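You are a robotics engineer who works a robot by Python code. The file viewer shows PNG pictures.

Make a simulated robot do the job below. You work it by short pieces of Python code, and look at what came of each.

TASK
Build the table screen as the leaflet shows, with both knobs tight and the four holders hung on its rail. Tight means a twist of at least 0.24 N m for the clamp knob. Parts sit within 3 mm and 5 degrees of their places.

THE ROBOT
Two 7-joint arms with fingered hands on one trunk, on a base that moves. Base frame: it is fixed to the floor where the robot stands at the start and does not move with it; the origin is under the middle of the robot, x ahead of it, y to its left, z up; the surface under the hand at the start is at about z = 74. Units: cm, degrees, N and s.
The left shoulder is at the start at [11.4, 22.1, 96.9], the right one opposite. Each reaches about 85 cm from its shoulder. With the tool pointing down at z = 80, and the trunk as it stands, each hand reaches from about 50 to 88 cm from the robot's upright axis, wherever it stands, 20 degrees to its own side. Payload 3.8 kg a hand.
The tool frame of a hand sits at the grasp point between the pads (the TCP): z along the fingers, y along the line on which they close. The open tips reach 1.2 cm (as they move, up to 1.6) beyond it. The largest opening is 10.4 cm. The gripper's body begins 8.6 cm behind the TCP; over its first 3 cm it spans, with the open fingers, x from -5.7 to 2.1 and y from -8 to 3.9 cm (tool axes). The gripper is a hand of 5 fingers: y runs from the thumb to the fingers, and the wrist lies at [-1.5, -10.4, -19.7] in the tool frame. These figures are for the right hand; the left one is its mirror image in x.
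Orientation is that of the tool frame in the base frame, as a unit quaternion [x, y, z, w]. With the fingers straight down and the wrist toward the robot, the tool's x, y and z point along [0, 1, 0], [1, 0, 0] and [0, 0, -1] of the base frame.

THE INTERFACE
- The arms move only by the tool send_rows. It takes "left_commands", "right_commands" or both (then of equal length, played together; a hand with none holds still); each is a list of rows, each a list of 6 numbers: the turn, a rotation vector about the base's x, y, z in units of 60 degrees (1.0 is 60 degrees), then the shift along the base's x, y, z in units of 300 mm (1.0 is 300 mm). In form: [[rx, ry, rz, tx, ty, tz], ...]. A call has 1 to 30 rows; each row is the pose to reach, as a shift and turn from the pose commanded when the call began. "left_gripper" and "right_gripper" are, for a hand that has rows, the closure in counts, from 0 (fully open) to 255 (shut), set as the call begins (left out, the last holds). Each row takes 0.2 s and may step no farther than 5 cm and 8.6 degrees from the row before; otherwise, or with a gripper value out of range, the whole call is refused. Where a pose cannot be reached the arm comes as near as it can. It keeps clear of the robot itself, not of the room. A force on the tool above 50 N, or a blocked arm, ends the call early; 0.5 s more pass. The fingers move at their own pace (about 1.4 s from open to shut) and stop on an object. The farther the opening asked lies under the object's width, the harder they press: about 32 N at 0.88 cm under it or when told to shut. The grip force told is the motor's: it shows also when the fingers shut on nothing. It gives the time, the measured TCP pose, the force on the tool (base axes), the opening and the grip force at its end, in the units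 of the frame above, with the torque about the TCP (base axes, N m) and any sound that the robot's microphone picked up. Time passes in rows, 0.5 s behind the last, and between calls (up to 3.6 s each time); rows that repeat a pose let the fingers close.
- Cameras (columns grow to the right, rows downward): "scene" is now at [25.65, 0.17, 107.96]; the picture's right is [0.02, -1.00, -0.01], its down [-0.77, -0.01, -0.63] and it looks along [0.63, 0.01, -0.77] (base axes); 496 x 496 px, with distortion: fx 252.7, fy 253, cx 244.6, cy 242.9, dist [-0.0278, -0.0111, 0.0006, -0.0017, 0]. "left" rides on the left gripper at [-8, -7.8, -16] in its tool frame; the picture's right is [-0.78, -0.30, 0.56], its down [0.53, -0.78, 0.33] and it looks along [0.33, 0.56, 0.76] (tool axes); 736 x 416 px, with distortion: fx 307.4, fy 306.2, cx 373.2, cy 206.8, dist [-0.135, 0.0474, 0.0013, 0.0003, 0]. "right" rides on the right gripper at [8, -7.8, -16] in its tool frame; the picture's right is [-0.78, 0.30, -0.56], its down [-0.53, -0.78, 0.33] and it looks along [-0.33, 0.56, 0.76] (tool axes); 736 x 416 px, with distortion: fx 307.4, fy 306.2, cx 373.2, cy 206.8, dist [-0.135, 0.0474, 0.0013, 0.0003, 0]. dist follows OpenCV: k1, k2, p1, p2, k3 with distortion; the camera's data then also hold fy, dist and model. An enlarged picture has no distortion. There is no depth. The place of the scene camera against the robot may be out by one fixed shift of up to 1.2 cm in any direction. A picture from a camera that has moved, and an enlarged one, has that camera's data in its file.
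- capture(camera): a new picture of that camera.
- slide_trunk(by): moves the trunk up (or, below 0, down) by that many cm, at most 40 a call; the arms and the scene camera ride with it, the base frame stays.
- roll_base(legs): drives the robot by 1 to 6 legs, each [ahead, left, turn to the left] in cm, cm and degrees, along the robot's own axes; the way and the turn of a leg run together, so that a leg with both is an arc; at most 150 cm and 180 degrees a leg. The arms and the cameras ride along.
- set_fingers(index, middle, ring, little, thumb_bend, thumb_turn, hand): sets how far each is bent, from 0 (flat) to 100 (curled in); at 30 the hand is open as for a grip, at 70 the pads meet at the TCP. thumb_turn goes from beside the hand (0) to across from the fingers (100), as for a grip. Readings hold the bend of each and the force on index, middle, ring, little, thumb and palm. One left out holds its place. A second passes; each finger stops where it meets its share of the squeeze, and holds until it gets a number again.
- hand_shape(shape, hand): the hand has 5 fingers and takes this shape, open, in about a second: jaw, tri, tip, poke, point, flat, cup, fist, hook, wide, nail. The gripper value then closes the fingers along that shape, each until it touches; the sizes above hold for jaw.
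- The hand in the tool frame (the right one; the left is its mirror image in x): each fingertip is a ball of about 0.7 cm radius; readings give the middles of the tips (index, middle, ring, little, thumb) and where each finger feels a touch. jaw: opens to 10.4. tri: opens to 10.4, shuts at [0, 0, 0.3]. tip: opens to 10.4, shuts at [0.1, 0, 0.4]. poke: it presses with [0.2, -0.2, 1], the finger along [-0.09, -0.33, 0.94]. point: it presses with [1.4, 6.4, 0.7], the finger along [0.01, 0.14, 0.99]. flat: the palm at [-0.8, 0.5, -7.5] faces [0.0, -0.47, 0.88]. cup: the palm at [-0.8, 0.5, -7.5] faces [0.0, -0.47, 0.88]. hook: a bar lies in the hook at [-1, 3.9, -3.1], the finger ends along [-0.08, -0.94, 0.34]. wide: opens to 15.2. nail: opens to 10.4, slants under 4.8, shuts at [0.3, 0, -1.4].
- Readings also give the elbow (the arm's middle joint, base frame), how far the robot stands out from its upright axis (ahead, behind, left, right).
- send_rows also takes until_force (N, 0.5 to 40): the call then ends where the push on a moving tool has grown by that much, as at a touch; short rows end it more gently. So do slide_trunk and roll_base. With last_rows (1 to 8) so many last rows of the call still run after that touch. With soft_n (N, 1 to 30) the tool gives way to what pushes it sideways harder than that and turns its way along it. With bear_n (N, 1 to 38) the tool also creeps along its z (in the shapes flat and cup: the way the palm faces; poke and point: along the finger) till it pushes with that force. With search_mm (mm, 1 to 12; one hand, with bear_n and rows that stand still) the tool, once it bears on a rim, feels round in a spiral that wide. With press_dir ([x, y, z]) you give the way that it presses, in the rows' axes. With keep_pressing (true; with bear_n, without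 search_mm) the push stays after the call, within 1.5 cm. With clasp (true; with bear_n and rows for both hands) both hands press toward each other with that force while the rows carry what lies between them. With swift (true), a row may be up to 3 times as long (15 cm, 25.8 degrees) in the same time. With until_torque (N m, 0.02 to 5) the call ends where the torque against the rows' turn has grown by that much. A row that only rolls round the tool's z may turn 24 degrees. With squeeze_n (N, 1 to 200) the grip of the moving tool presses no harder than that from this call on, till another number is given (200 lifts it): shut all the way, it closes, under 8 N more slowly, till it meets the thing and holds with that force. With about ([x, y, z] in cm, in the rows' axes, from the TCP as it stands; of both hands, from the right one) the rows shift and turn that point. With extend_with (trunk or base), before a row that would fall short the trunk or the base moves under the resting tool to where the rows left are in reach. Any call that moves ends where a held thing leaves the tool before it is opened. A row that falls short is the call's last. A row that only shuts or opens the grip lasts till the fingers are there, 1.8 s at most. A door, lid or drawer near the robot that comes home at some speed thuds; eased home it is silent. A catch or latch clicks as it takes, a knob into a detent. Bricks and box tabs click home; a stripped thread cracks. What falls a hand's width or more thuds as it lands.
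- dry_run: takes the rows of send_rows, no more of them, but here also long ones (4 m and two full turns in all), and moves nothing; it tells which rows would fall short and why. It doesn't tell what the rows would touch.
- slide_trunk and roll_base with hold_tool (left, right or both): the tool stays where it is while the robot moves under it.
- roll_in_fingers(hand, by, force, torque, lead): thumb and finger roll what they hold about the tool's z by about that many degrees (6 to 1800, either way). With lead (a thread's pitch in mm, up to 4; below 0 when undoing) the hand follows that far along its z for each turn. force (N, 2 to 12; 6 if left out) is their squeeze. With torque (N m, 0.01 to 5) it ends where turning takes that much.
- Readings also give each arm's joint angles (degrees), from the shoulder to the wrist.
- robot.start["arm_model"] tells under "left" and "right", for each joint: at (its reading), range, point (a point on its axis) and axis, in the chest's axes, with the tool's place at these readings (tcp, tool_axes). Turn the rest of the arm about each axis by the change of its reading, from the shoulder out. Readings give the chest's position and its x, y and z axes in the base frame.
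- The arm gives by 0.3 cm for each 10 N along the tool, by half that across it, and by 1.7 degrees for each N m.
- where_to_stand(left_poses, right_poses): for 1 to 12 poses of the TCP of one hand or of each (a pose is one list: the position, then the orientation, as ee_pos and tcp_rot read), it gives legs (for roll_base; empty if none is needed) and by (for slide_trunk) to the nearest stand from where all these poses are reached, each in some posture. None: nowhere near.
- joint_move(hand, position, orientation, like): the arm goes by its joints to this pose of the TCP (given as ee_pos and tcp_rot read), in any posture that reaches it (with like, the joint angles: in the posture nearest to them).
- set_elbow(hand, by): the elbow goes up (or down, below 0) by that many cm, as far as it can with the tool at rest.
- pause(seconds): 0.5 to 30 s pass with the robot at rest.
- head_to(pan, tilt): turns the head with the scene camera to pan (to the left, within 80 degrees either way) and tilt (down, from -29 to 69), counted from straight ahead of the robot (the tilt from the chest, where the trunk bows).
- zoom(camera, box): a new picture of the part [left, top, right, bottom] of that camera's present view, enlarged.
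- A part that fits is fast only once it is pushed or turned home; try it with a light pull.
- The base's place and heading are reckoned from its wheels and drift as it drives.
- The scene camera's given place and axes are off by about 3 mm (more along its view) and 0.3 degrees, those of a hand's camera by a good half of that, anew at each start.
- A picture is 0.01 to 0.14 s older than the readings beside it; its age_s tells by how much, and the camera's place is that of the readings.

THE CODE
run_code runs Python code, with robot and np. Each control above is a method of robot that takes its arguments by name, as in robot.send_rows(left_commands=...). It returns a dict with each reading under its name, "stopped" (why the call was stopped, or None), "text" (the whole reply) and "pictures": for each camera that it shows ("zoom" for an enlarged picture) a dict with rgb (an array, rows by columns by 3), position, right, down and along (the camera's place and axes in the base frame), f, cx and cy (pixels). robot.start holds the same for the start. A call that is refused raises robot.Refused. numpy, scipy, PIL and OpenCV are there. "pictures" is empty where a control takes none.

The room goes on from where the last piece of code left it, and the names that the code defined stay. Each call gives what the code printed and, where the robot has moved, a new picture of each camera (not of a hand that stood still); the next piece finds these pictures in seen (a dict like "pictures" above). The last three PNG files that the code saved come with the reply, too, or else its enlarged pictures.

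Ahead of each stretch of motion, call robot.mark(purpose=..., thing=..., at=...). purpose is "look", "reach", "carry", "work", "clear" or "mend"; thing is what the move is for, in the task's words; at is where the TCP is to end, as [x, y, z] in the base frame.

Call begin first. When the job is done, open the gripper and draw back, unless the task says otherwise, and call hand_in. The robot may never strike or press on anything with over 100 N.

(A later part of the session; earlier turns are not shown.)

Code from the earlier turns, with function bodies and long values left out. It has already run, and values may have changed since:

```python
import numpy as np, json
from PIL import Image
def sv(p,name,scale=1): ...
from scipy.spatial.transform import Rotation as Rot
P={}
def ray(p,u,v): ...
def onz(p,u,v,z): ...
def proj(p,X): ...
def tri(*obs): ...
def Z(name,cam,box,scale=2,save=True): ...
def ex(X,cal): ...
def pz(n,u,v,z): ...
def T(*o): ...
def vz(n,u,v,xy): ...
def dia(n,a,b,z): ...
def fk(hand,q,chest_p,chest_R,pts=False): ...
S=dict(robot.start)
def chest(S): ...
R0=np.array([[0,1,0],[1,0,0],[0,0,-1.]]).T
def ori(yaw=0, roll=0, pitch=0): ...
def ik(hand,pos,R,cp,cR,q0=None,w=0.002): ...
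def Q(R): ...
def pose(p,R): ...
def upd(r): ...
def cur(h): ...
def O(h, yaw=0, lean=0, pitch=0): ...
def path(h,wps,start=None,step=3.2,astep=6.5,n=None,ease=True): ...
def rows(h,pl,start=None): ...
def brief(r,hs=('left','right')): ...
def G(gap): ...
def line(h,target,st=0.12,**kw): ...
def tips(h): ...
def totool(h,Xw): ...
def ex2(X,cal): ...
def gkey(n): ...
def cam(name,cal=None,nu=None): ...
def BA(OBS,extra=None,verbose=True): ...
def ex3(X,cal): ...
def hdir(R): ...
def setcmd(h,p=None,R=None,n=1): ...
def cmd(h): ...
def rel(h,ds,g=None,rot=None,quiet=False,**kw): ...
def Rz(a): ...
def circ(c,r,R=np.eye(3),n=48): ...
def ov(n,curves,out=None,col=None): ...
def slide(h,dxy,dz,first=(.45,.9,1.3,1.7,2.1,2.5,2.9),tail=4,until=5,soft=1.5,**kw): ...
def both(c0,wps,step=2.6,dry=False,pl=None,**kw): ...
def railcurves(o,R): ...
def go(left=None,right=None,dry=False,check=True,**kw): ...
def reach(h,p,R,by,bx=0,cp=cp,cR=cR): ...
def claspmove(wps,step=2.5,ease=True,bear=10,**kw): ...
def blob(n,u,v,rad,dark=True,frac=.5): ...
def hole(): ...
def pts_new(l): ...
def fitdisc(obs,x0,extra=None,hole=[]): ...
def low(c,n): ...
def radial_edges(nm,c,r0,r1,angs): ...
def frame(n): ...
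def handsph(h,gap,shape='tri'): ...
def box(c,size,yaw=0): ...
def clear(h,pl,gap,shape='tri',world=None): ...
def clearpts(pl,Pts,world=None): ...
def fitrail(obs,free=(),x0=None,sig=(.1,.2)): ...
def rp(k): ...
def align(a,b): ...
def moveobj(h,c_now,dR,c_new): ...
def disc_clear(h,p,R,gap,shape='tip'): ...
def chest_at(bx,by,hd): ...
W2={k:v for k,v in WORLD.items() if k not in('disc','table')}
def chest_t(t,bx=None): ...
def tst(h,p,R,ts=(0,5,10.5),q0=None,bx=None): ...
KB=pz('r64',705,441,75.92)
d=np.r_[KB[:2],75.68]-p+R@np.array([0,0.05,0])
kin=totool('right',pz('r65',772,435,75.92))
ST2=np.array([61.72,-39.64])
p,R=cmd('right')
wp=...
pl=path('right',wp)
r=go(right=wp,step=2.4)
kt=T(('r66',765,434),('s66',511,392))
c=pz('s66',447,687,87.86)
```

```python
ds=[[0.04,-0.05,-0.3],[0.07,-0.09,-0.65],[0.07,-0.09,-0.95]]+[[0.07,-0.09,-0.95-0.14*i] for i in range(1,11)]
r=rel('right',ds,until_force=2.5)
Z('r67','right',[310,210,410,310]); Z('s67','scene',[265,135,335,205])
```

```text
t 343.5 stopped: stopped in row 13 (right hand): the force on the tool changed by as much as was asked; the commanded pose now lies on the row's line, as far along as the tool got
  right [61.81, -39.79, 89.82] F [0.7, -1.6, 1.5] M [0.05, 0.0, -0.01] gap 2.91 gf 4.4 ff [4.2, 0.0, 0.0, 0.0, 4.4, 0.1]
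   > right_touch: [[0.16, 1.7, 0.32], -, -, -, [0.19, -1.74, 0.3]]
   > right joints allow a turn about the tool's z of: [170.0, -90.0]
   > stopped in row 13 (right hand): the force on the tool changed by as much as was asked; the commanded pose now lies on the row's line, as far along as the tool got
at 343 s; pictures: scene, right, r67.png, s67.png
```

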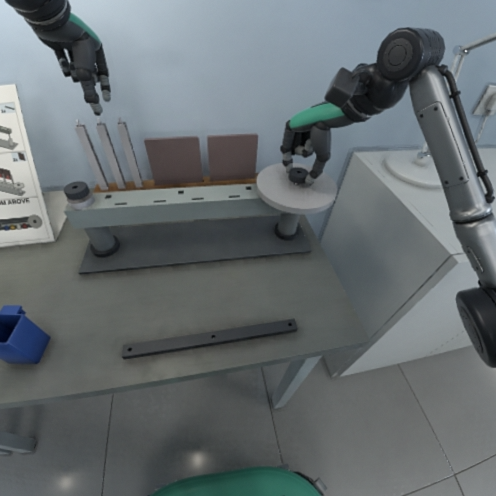

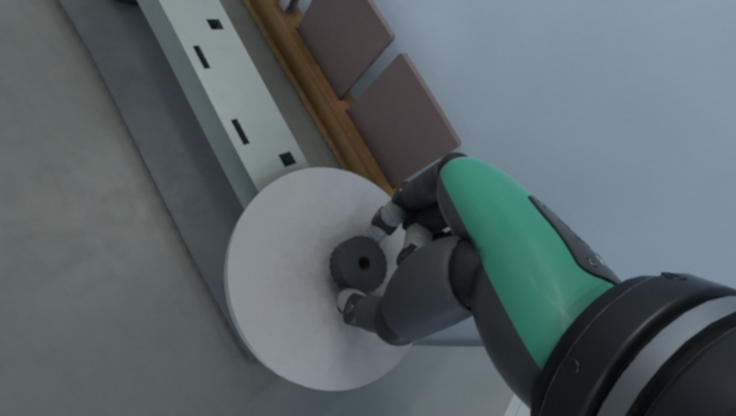

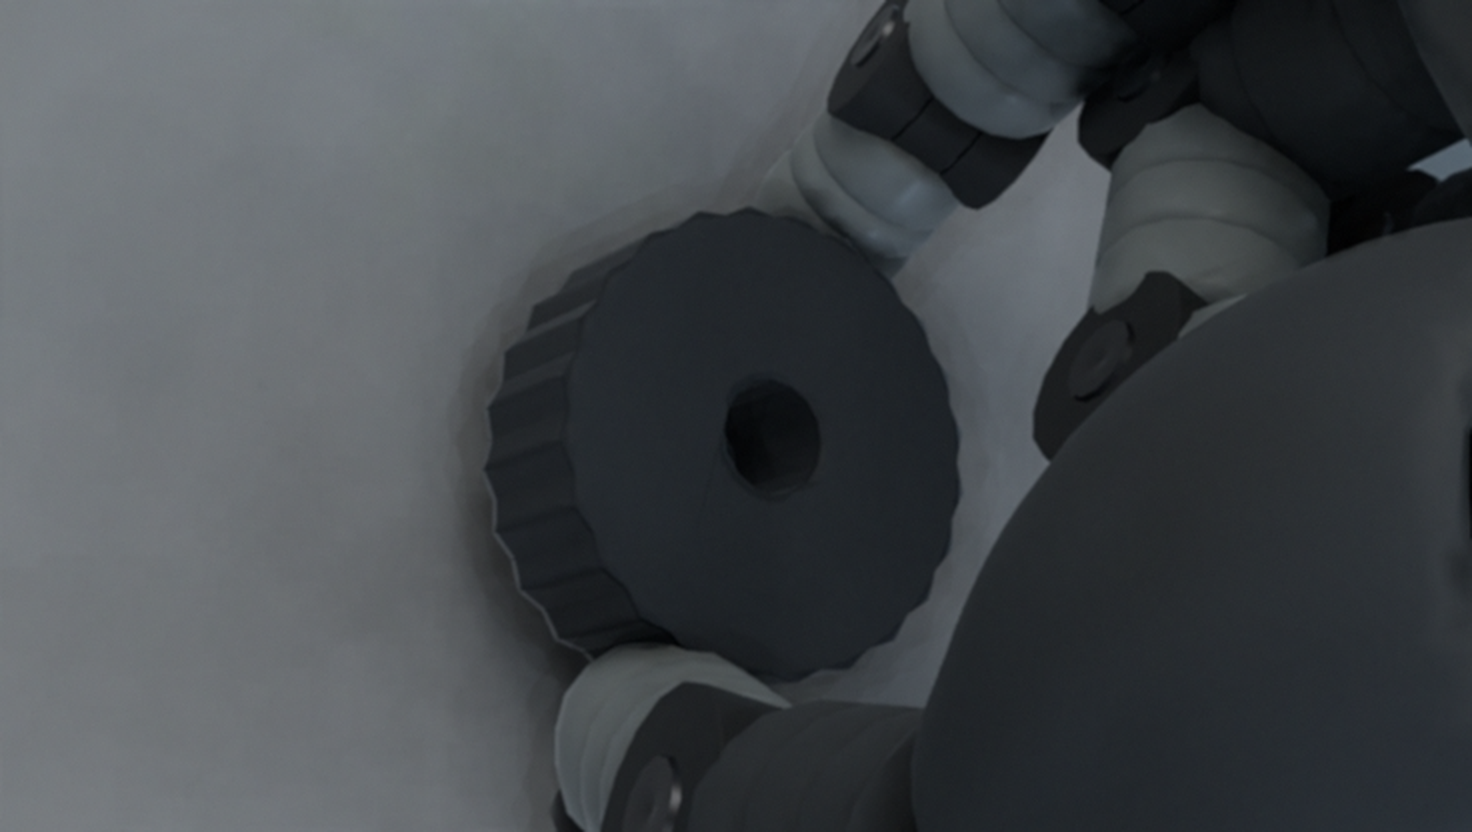

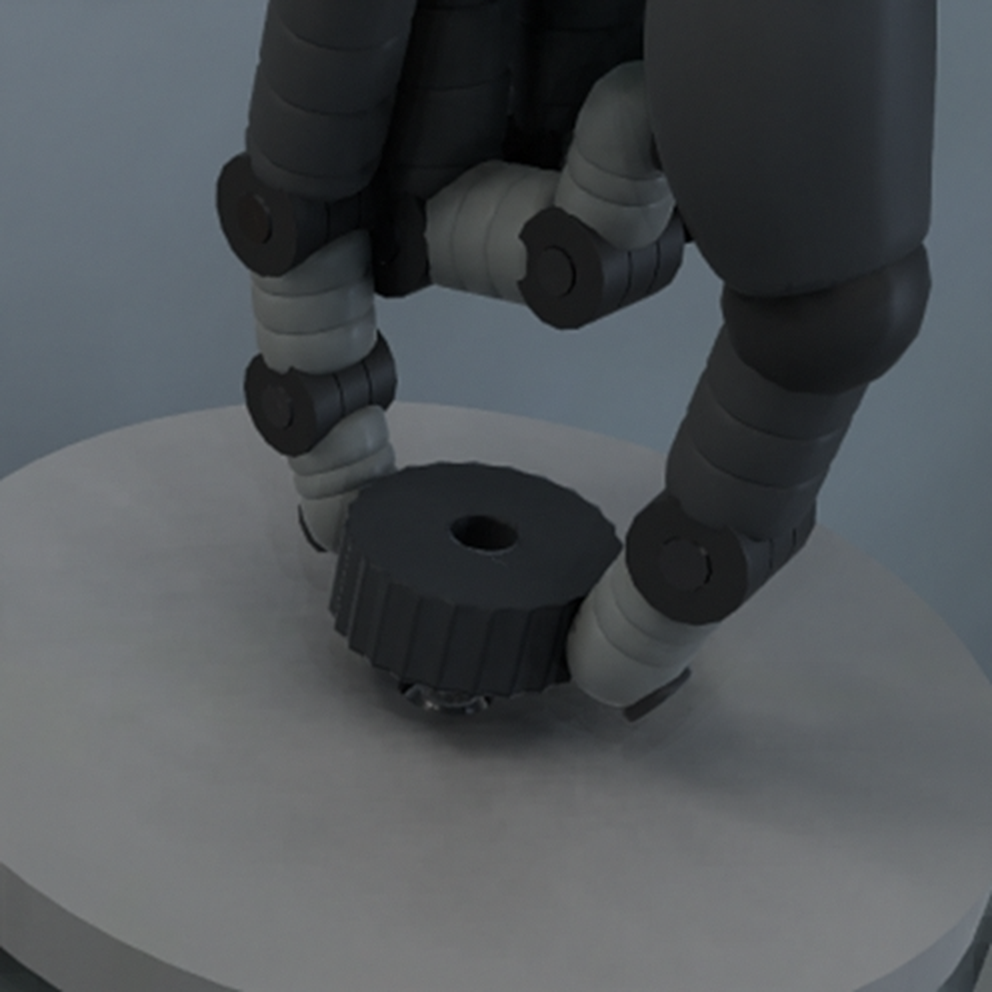

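```python
print(T(('r67',772,437),('s67',484,534)))
robot.mark(purpose='work',thing='second clamp knob',at=[61.8,-39.7,89.4])
r=upd(robot.roll_in_fingers(hand='right',by=900,force=5,lead=1.25,torque=0.1)); brief(r,('right',)); setcmd('right')
Z('r68','right',[310,210,410,310]); Z('s68','scene',[265,135,335,205])
```

```text
(array([ 62.024, -39.778,  89.891]), [0.03, 0.03])
t 389.2 stopped: None
  right [61.87, -39.79, 89.48] F [0.3, 0.3, 0.2] M [-0.02, -0.03, 0.0] gap 3.24 gf 0.1 ff [0.0, 0.0, 0.1, 0.1, 0.0, 0.0]
   > fingers rolled: 898.0
   > strokes: 23
at 389 s; pictures: scene, right, r68.png, s68.png
```

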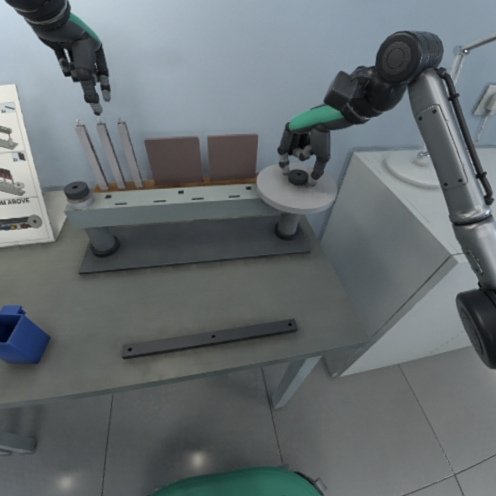

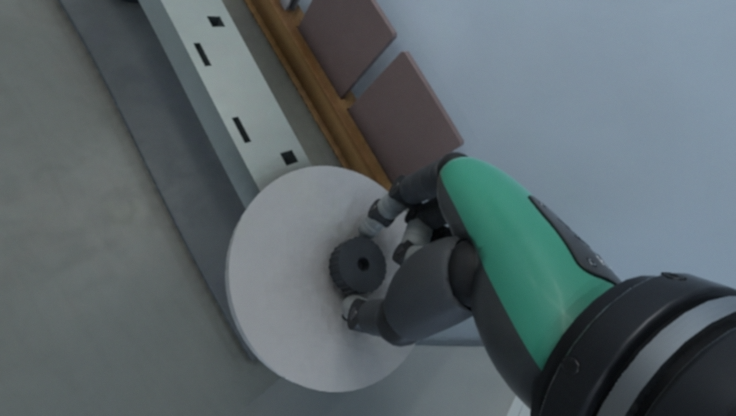

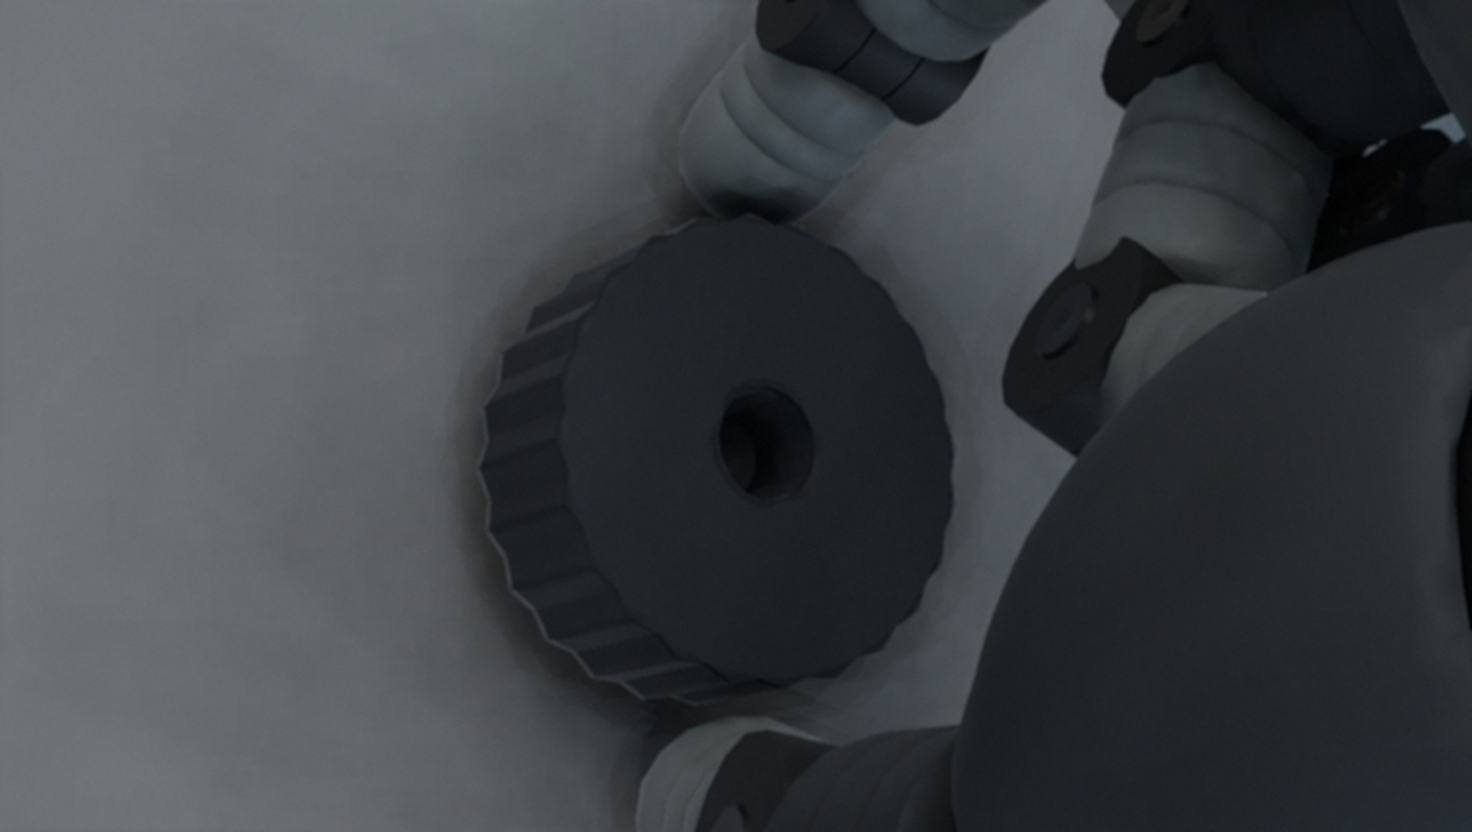

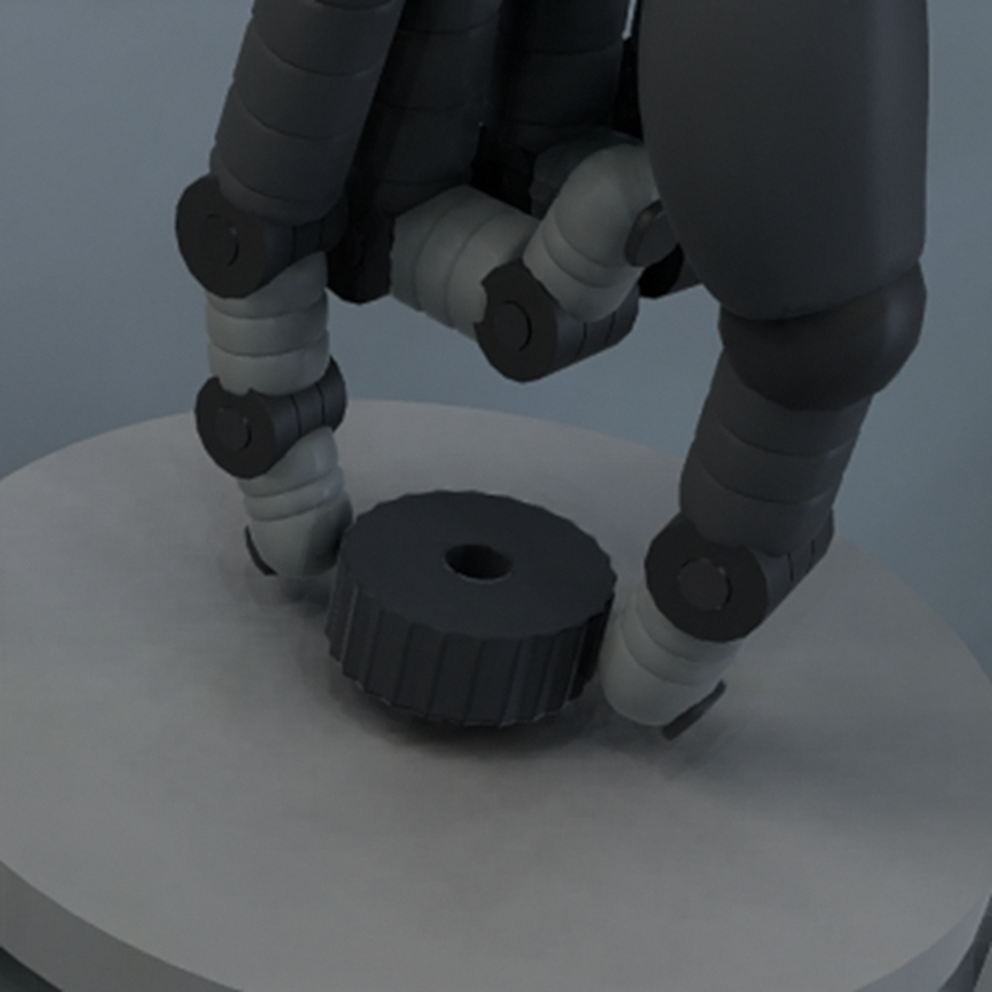

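```python
print(T(('r68',764,444),('s68',478,561)), vz('s68',478,561,[61.66,-39.6]), vz('s67',484,534,[61.66,-39.6]))
r=upd(robot.roll_in_fingers(hand='right',by=540,force=5,lead=1.25,torque=0.1)); brief(r,('right',)); setcmd('right')
Z('r69','right',[310,210,410,310]); Z('s69','scene',[265,135,335,205])
```

```text
(array([ 61.9  , -39.741,  89.565]), [0.04, 0.04]) (array([ 61.658, -39.604,  89.734]), np.float64(0.00478730294505608)) (array([ 61.658, -39.604,  90.13 ]), np.float64(0.004296521628949393))
t 415.8 stopped: the twist at the wrist rose to the torque asked for
  right [61.83, -39.79, 89.46] F [0.4, -0.3, -0.5] M [-0.02, 0.02, 0.0] gap 5.17 gf 0.1 ff [0.1, 0.0, 0.0, 0.0, 0.0, 0.0]
   > fingers rolled: 282.0
   > strokes: 7
   > stopped: the twist at the wrist rose to the torque asked for
at 416 s; pictures: scene, right, r69.png, s69.png
```

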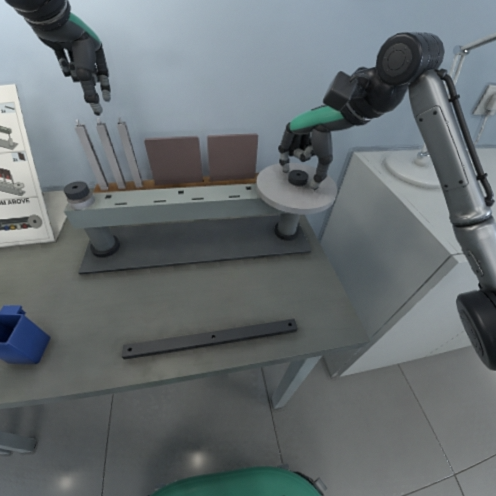

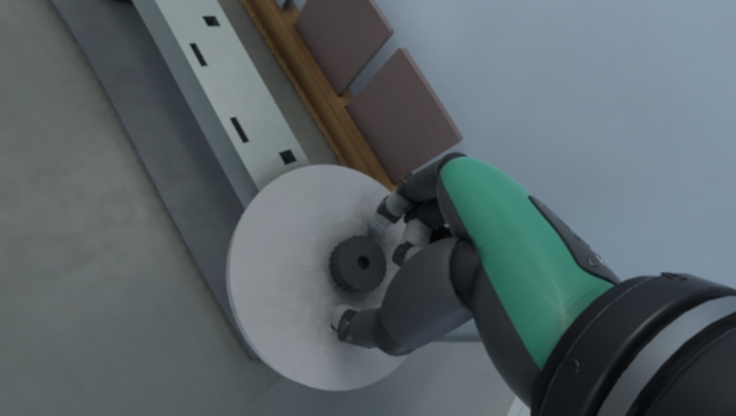

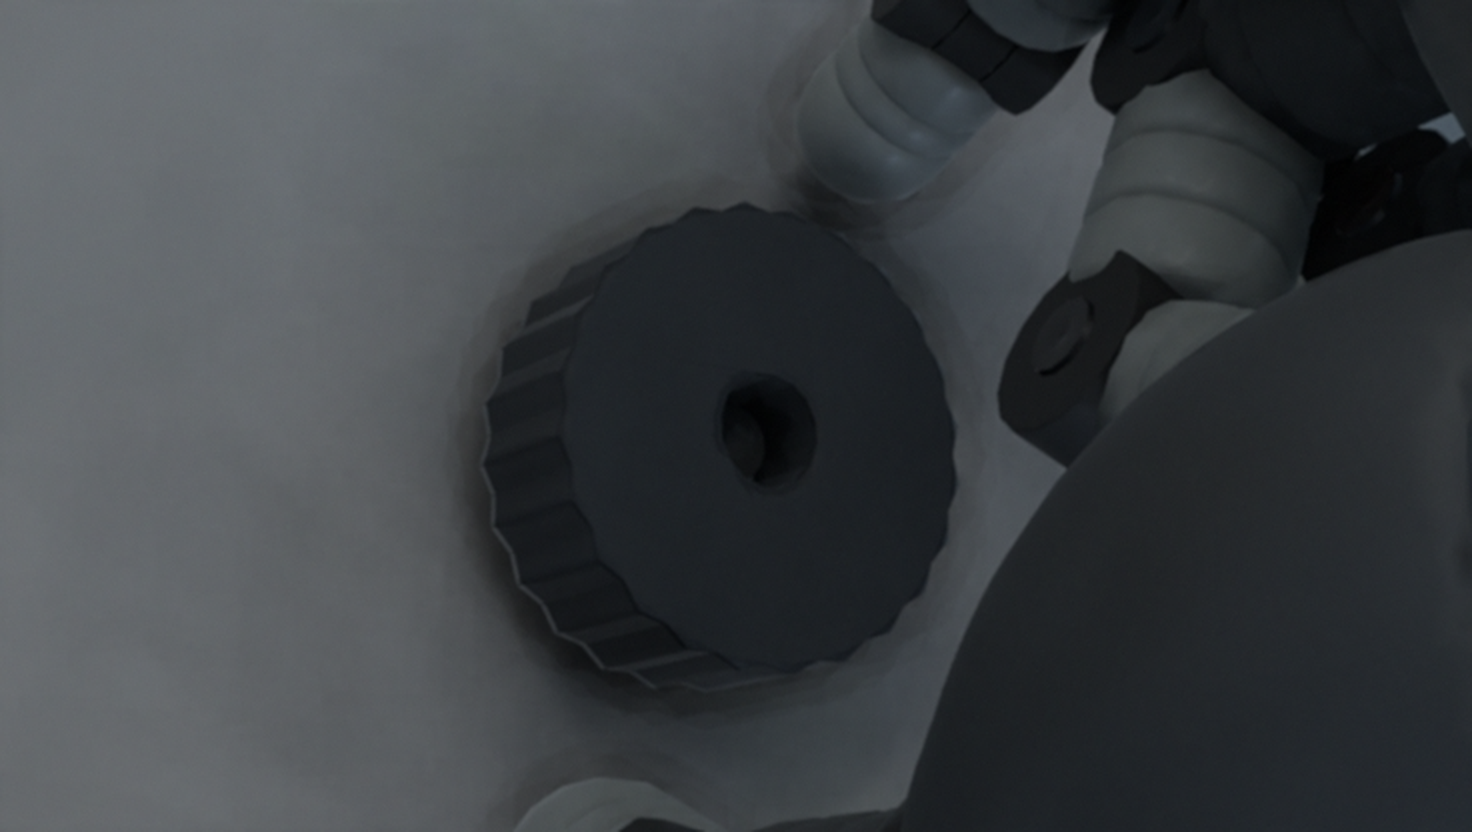

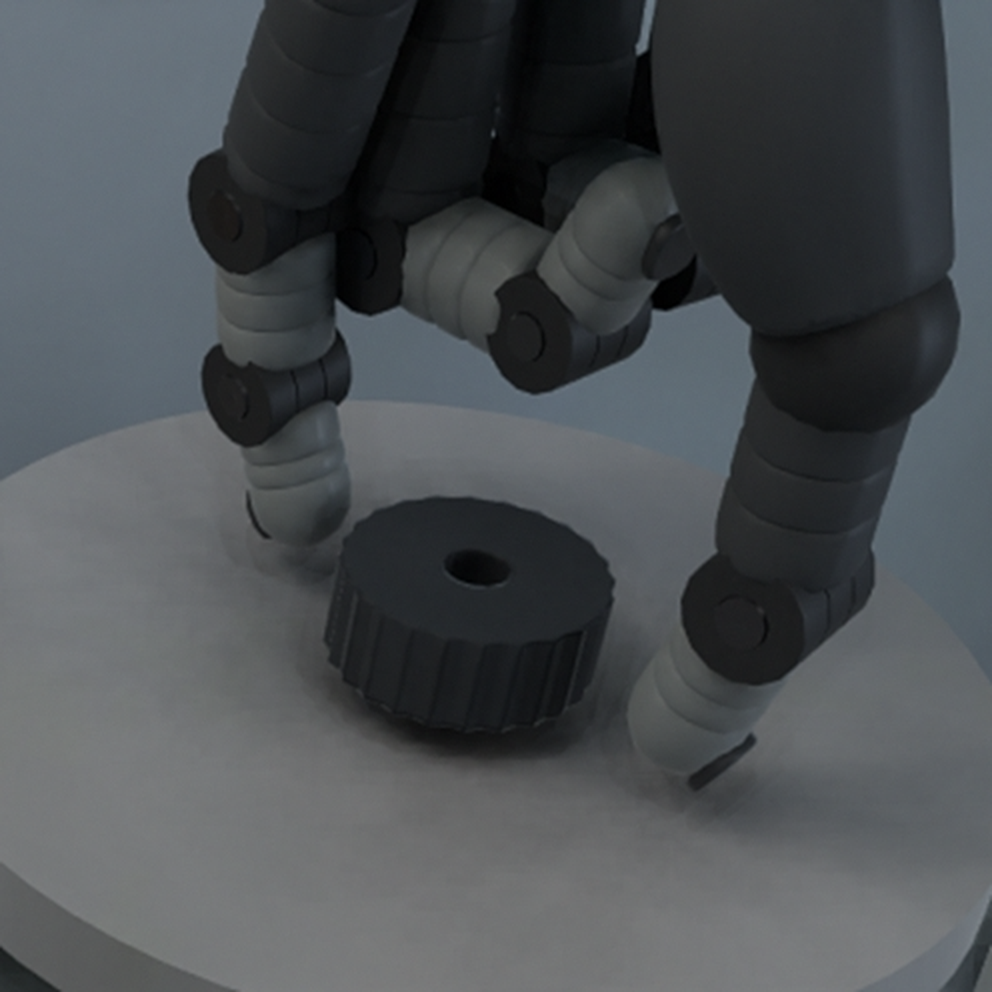

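```python
k2=pz('r69',766,432,89.66); print(k2,totool('right',k2),vz('s69',477,567,[61.66,-39.6]),S['right_fingertips'])
r=rel('right',[[0,0,0]]*3,g=255,squeeze_n=22)
print(S['right_fingertips'],tips('right')[[0,4]])
p,R=cur('right'); mid=tips('right')[[0,4]].mean(0)-p; mid[2]=0; print(mid)
Z('r70a','right',[310,210,410,310],save=False); Z('s70a','scene',[265,135,335,205],save=False)
n=30
r=rel('right',[[0,0,0]]*n,rot=[[0,0,-2.0*(i+1)] for i in range(n)],until_torque=0.32,about=[float(v) for v in mid])
print(Rot.from_matrix(cur('right')[1]@R0.T).as_euler('zyx',degrees=True)); print(S['right_fingertips'],tips('right')[[0,4]],S['right_joint angles'])
Z('r70b','right',[310,210,410,310]); Z('s70b','scene',[265,135,335,205],save=False)
Image.fromarray(np.hstack([P['s70a']['rgb'],P['s70b']['rgb']])).save('s70.png')
```

```text
[ 61.671 -39.686  89.66 ] [ 0.174 -0.075 -0.2  ] (array([ 61.659, -39.602,  89.651]), np.float64(0.0018959858881636006)) [[0.01, 3.27, 0.45], [-0.85, -0.34, -4.67], [-2.44, -0.75, -5.61], [-3.55, -0.87, -6.16], [-0.05, -3.49, 0.27]]
t 417.7 stopped: None
  right [61.88, -39.82, 89.43] F [1.4, -0.9, 0.1] M [0.0, -0.01, -0.09] gap 2.67 gf 21.7 ff [20.7, 0.1, 0.0, 0.1, 19.8, 0.0]
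   > left_mean force: [0.11, 0.08, 0.07]
   > right_mean force: [0.6, -0.35, 0.2]
   > right_touch: [[0.22, 1.63, 0.31], -, -, -, [0.04, -1.69, 0.34]]
   > right joints allow a turn about the tool's z of: [170.0, -100.0]
[[0.16, 1.95, 0.38], [-0.94, -0.44, -5.48], [-2.51, -0.68, -6.18], [-3.6, -0.77, -6.67], [0.13, -2.15, 0.29]] [[ 63.415 -38.611  89.038]
 [ 60.015 -40.901  89.153]]
[-0.165  0.064  0.   ]
t 422.2 stopped: stopped in row 15 (right hand): the torque grew by the amount asked; the commanded pose is now the measured one
  right [61.59, -39.83, 89.3] F [2.4, -0.9, -0.7] M [0.0, -0.04, 0.33] gap 2.58 gf 22.3 ff [21.5, 0.0, 0.0, 0.0, 19.1, 0.1]
   > right_touch: [[0.03, 1.66, 0.38], -, -, -, [-0.03, -1.71, 0.31]]
   > right joints allow a turn about the tool's z of: [140.0, -120.0]
   > stopped in row 15 (right hand): the torque grew by the amount asked; the commanded pose is now the measured one
[ 6.809  0.152 -0.171]
[[0.16, 1.95, 0.38], [-0.89, -0.16, -5.89], [-2.54, -0.38, -6.55], [-3.71, -0.61, -7.06], [0.01, -2.08, 0.34]] [[ 63.506 -39.441  88.914]
 [ 59.523 -40.068  88.966]] [66.5, 29.9, -24.8, 105.8, 36.2, -101.5, 25.8]
at 422 s; pictures: scene, right, r70b.png, s70.png
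```

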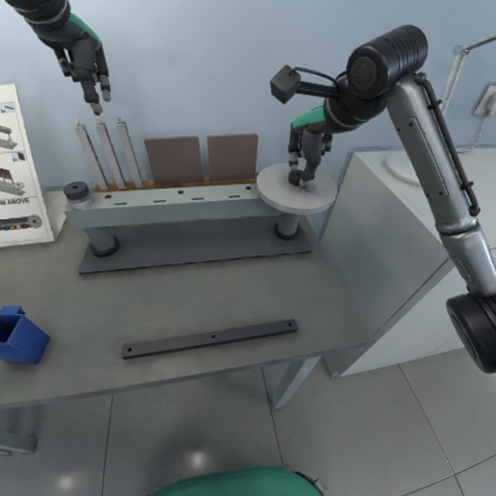

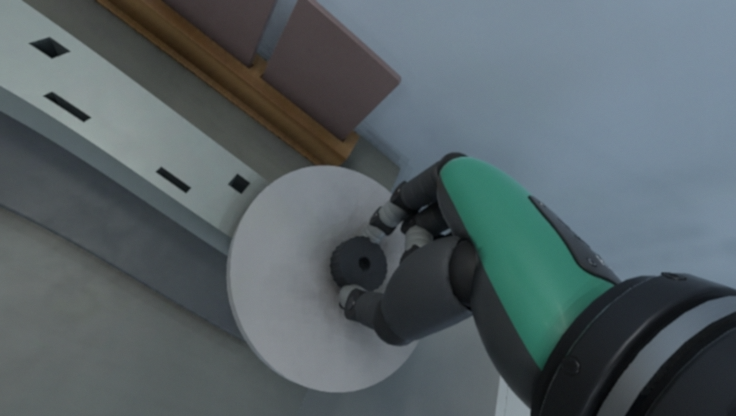

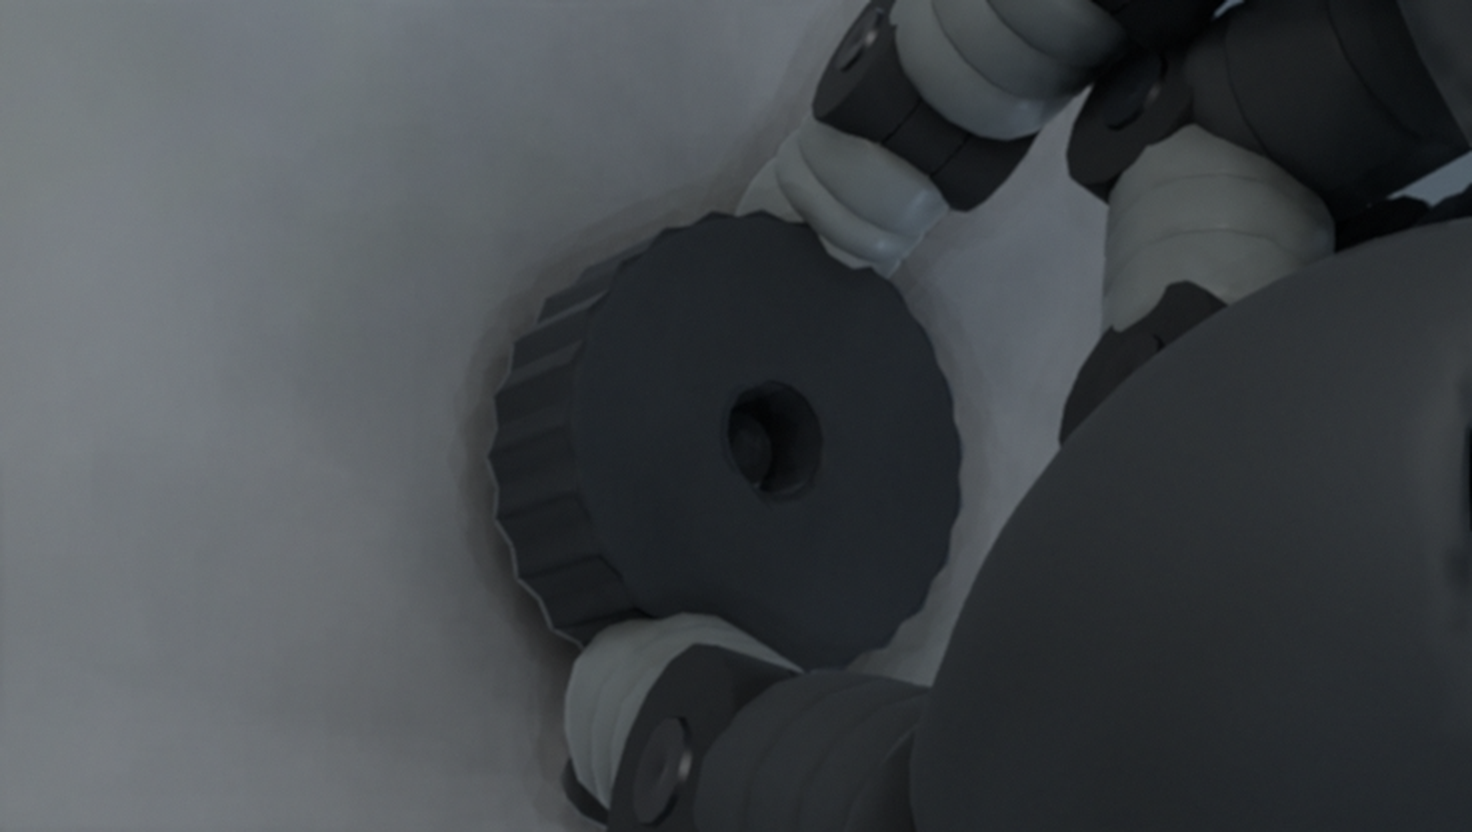

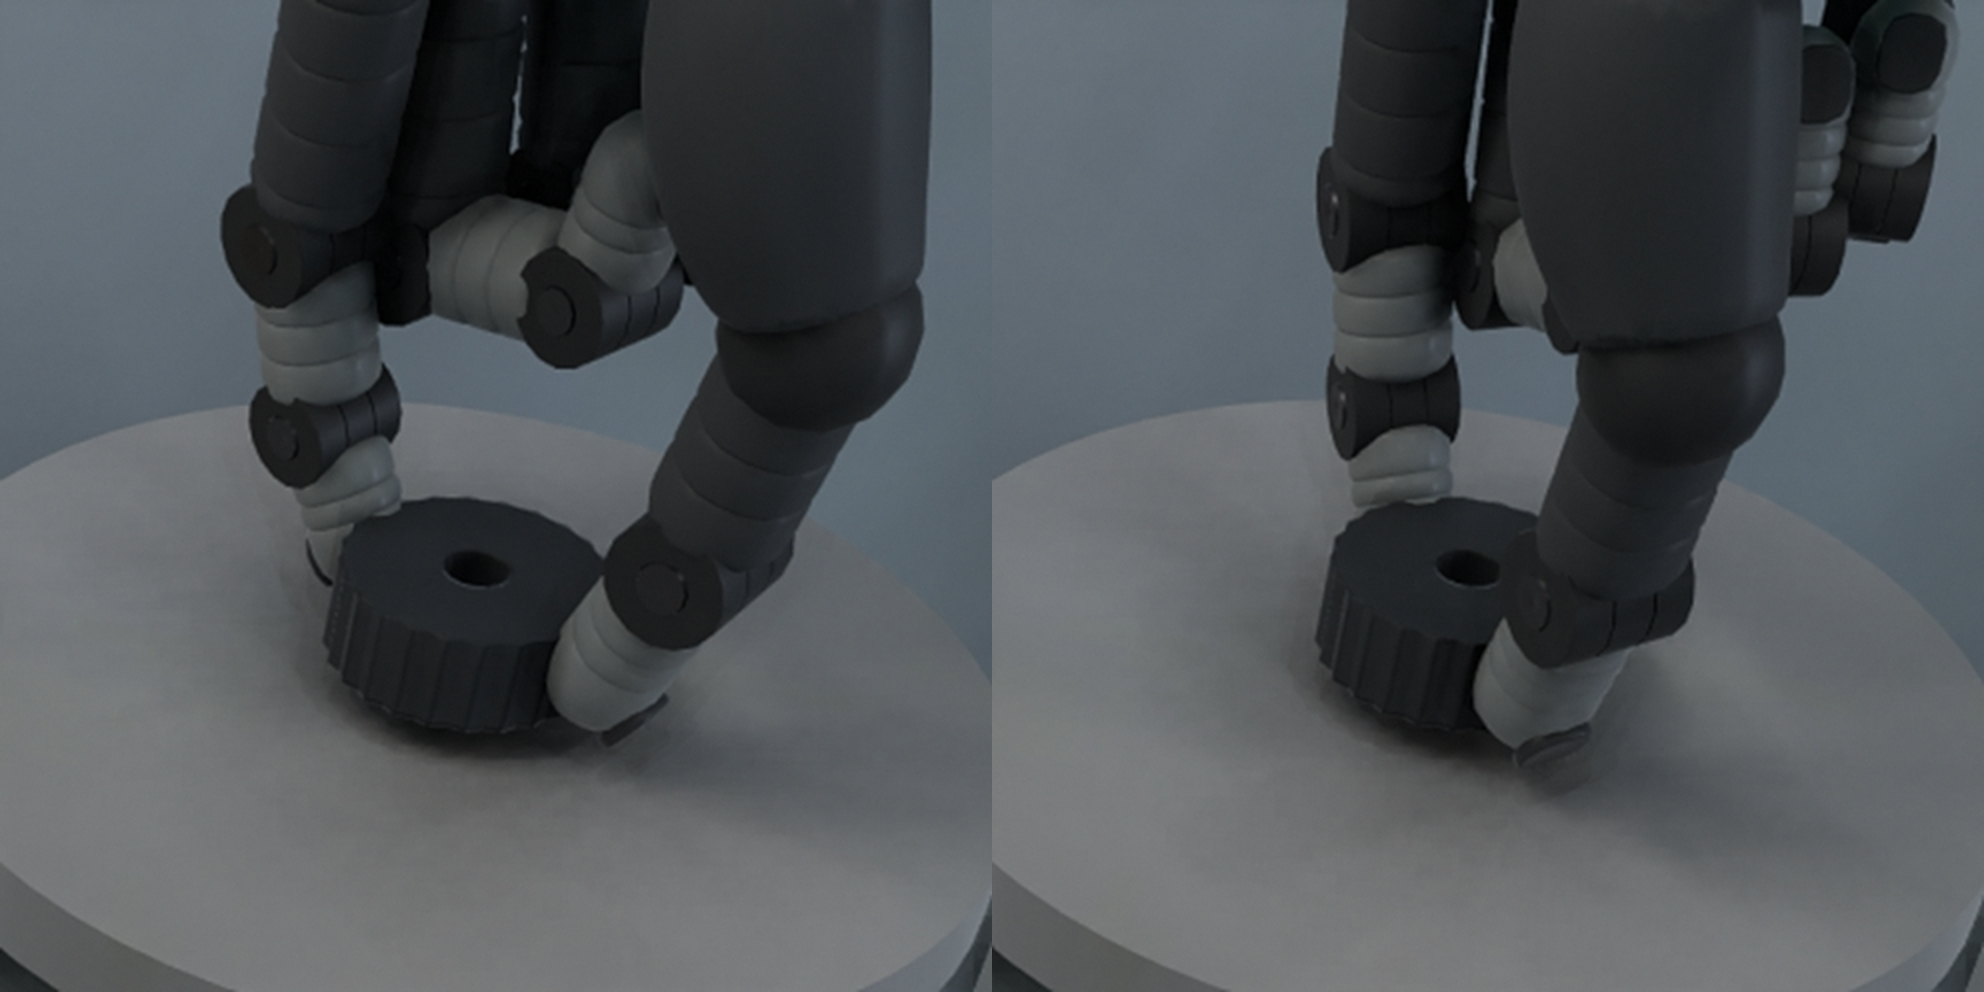

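```python
r=upd(robot.pause(seconds=0.5)); brief(r,('right',))
Z('l71','left',[360,200,500,300]); Z('s71','scene',[60,105,160,205])
```

```text
t 422.7 stopped: None
  right [61.59, -39.83, 89.3] F [2.3, -1.6, -0.1] M [0.01, -0.03, 0.31] gap 2.58 gf 21.4 ff [21.5, 0.0, 0.0, 0.0, 19.2, 0.1]
   > left_mean force: [0.22, -0.17, -0.28]
   > right_mean force: [2.58, -0.95, 0.22]
   > right_touch: [[0.17, 1.72, 0.4], -, -, -, [-0.1, -1.75, 0.3]]
at 423 s; pictures: scene, l71.png, s71.png
```

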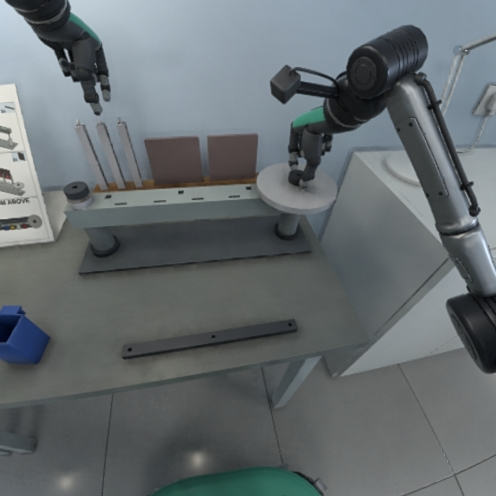

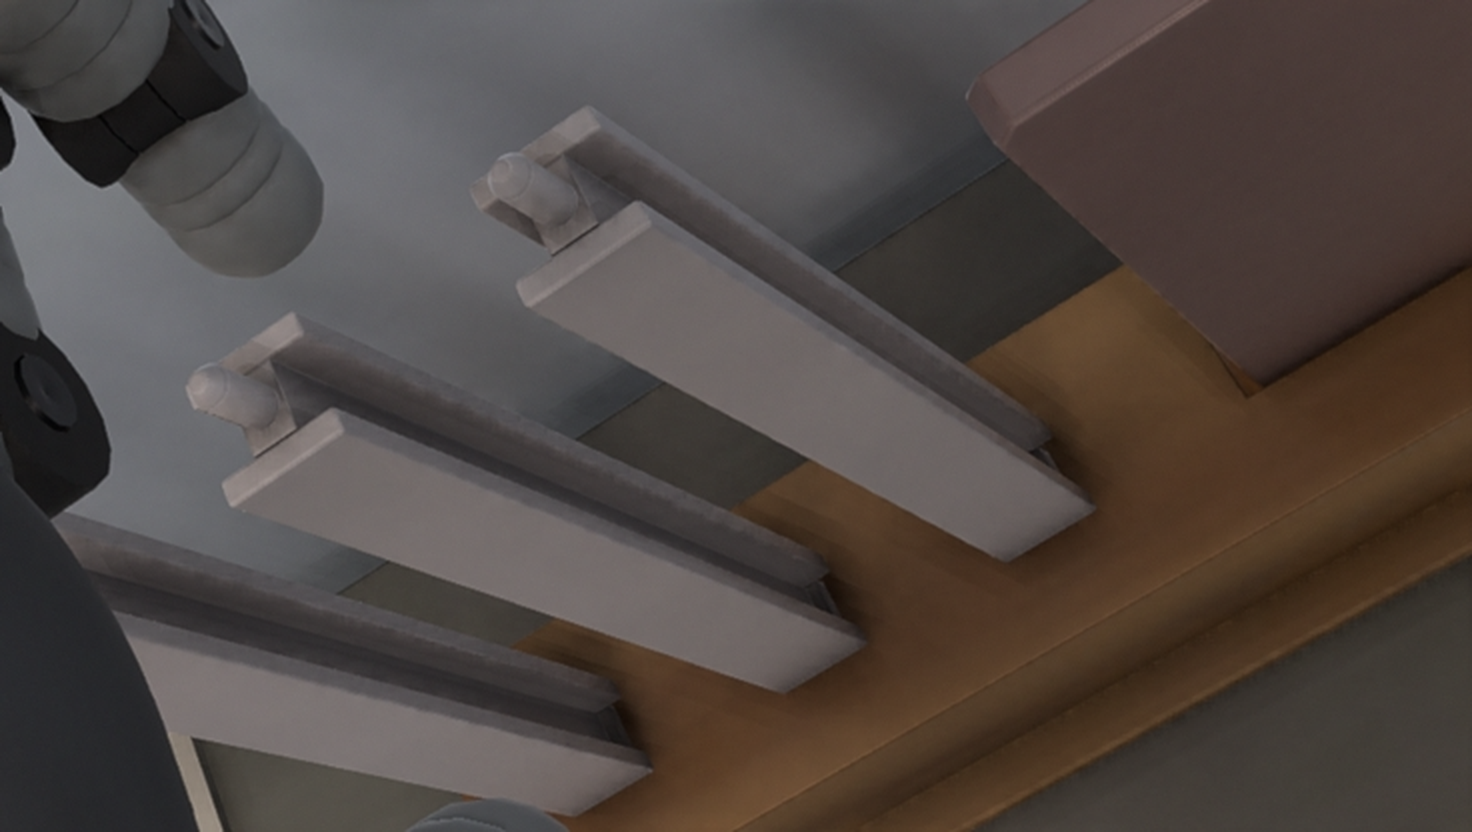

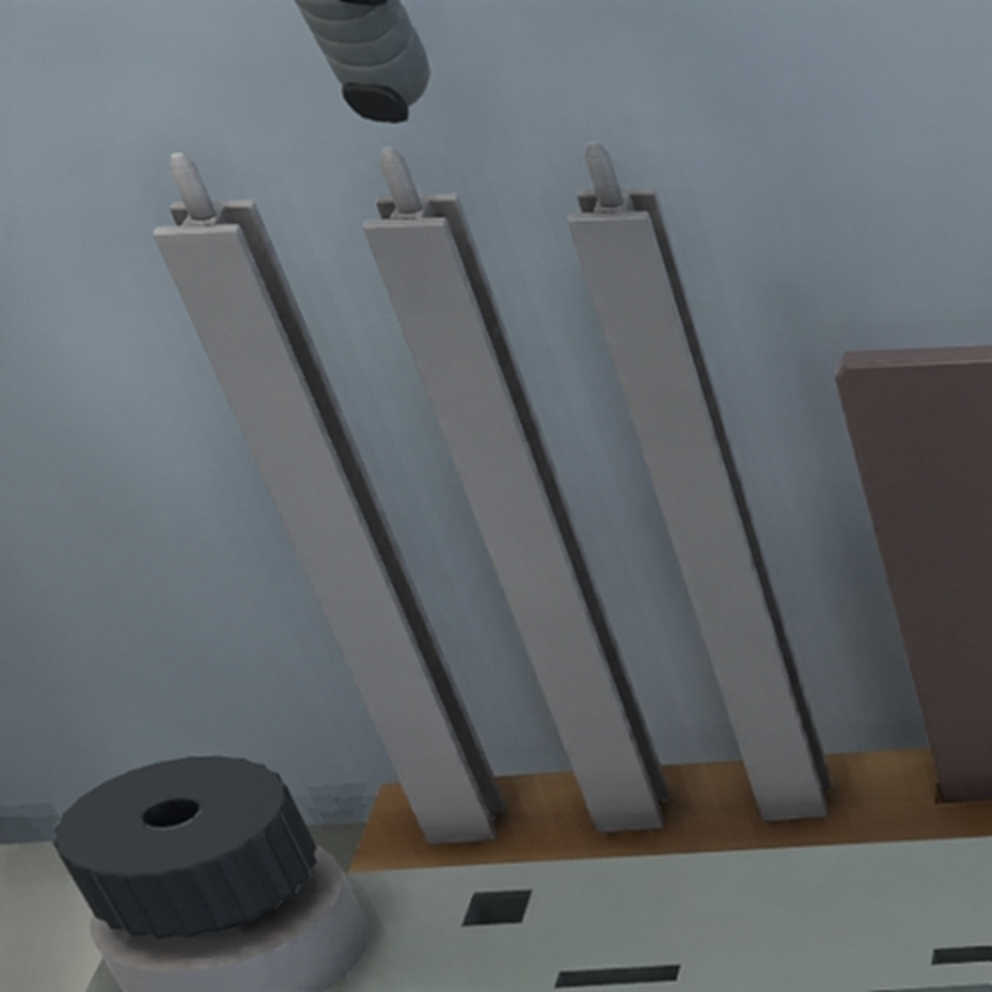

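```python
pts={'tip3':((508,170),(595,146)),'FLt3':((525,303),(569,220)),'FRt3':((650,225),(648,218)),'BRt3':((590,106),(654,191)),'FLb3':((1005,561),(764,821)),'FRb3':((1096,510),(826,817)),
'tip2':((205,385),(388,150)),'FLt2':((233,507),(364,227)),'FRt2':((343,430),(445,226)),'BRt2':((295,312),(455,195)),'FLb2':((785,693),(598,832)),'FRb2':((866,643),(661,828)),'FRb1':((652,770),(496,838))}
PT={}
for k,(a,b) in pts.items():
    PT[k],e=T(('l71',)+a,('s71',)+b); print(k,PT[k].round(2),e)
print('tip1',T(('l60p',388,332),('s71',178,156)),'tip2',T(('l60p',512,217),('s71',388,150)),'tip3',T(('l60p',650,89),('s71',595,146)))
print('panel TL',T(('l71',1012,135),('s71',845,370)),T(('l71',1265,383),('s71',940,800)))
```

```text
tip3 [77.36 -6.24 94.07] [0.0, 0.0]
FLt3 [76.62 -5.48 92.88] [0.03, 0.03]
FRt3 [76.66 -7.04 92.89] [0.05, 0.05]
BRt3 [78.21 -6.89 92.84] [0.01, 0.01]
FLb3 [76.57 -5.48 78.01] [0.03, 0.03]
FRb3 [76.64 -7.01 78.03] [0.02, 0.02]
tip2 [77.01 -2.29 94.12] [0.02, 0.02]
FLt2 [76.26 -1.54 92.9 ] [0.01, 0.01]
FRt2 [76.42 -3.06 92.85] [0.03, 0.03]
BRt2 [77.91 -2.93 92.89] [0.02, 0.02]
FLb2 [76.24 -1.55 78.06] [0.01, 0.01]
FRb2 [76.39 -3.02 78.02] [0.01, 0.01]
FRb1 [76.08  0.89 78.09] [0.04, 0.04]
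tip1 (array([76.593,  1.552, 94.18 ]), [0.06, 0.06]) tip2 (array([76.75 , -2.421, 94.243]), [0.04, 0.04]) tip3 (array([77.211, -6.312, 94.144]), [0.03, 0.03])
panel TL (array([ 77.235, -10.085,  89.333]), [0.06, 0.06]) (array([77.133, -9.878, 78.115]), [0.07, 0.07])
at 423 s; pictures: none, as the robot has not moved
```

```python
POST={3:np.array([77.40,-6.22]),2:np.array([77.10,-2.25]),1:np.array([76.82,1.70])}
robot.mark(purpose='clear',thing='second clamp knob',at=[56,-54,99])
setcmd('right')
r=rel('right',[[0,0,0],[0,0,0.1],[0,0,1.2]],g=G(4.6),quiet=True)
p,R=cmd('right')
robot.mark(purpose='reach',thing='post',at=[77.4,-6.2,92.3])
r=go(right=[(p+[-0.3,-0.8,3.5],O('right',12)),(np.array([56,-54,99.]),O('right',35))],left=[(np.r_[POST[3]+[-0.6,0.1],97.6],O('left',3.5)),(np.r_[POST[3],95.8],O('left',3.5))],lg=G(3.0))
print(S['left_fingertips'],tips('left')[[0,4]],S['right_elbow'])
Z('l72','left',[350,190,490,290]); Z('s72','scene',[70,85,150,165])
```

```text
t 427.4 stopped: None
  left [77.3, -6.34, 95.46] F [0.6, 0.3, 0.0] M [0.02, 0.0, -0.03] gap 3.13 gf 0.1 ff [0.1, 0.1, 0.1, 0.1, 0.0, 0.0]
  right [56.07, -54.14, 99.09] F [-0.4, 0.0, -0.6] M [-0.01, 0.03, 0.01] gap 4.57 gf 0.0 ff [0.0, 0.1, 0.0, 0.0, 0.0, 0.0]
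   > left joints allow a turn about the tool's z of: [40.0, -40.0]
   > right joints allow a turn about the tool's z of: [160.0, -70.0]
  err left [-0.1  -0.12 -0.34] 0.52 q [107.3, 14.6, -59.0, 45.2, 50.2, -79.2, 26.9]
  err right [ 0.07 -0.14  0.09] 0.56 q [73.2, 56.4, -14.8, 99.0, 79.7, -99.7, -7.3]
[[-0.01, 2.22, 0.34], [0.91, -0.45, -4.7], [2.53, -0.66, -5.52], [3.69, -0.77, -6.19], [0.05, -2.32, 0.35]] [[79.514 -6.217 95.101]
 [74.978 -6.427 95.13 ]] [25.89, -67.99, 95.67]
at 427 s; pictures: scene, right, left, l72.png, s72.png
```

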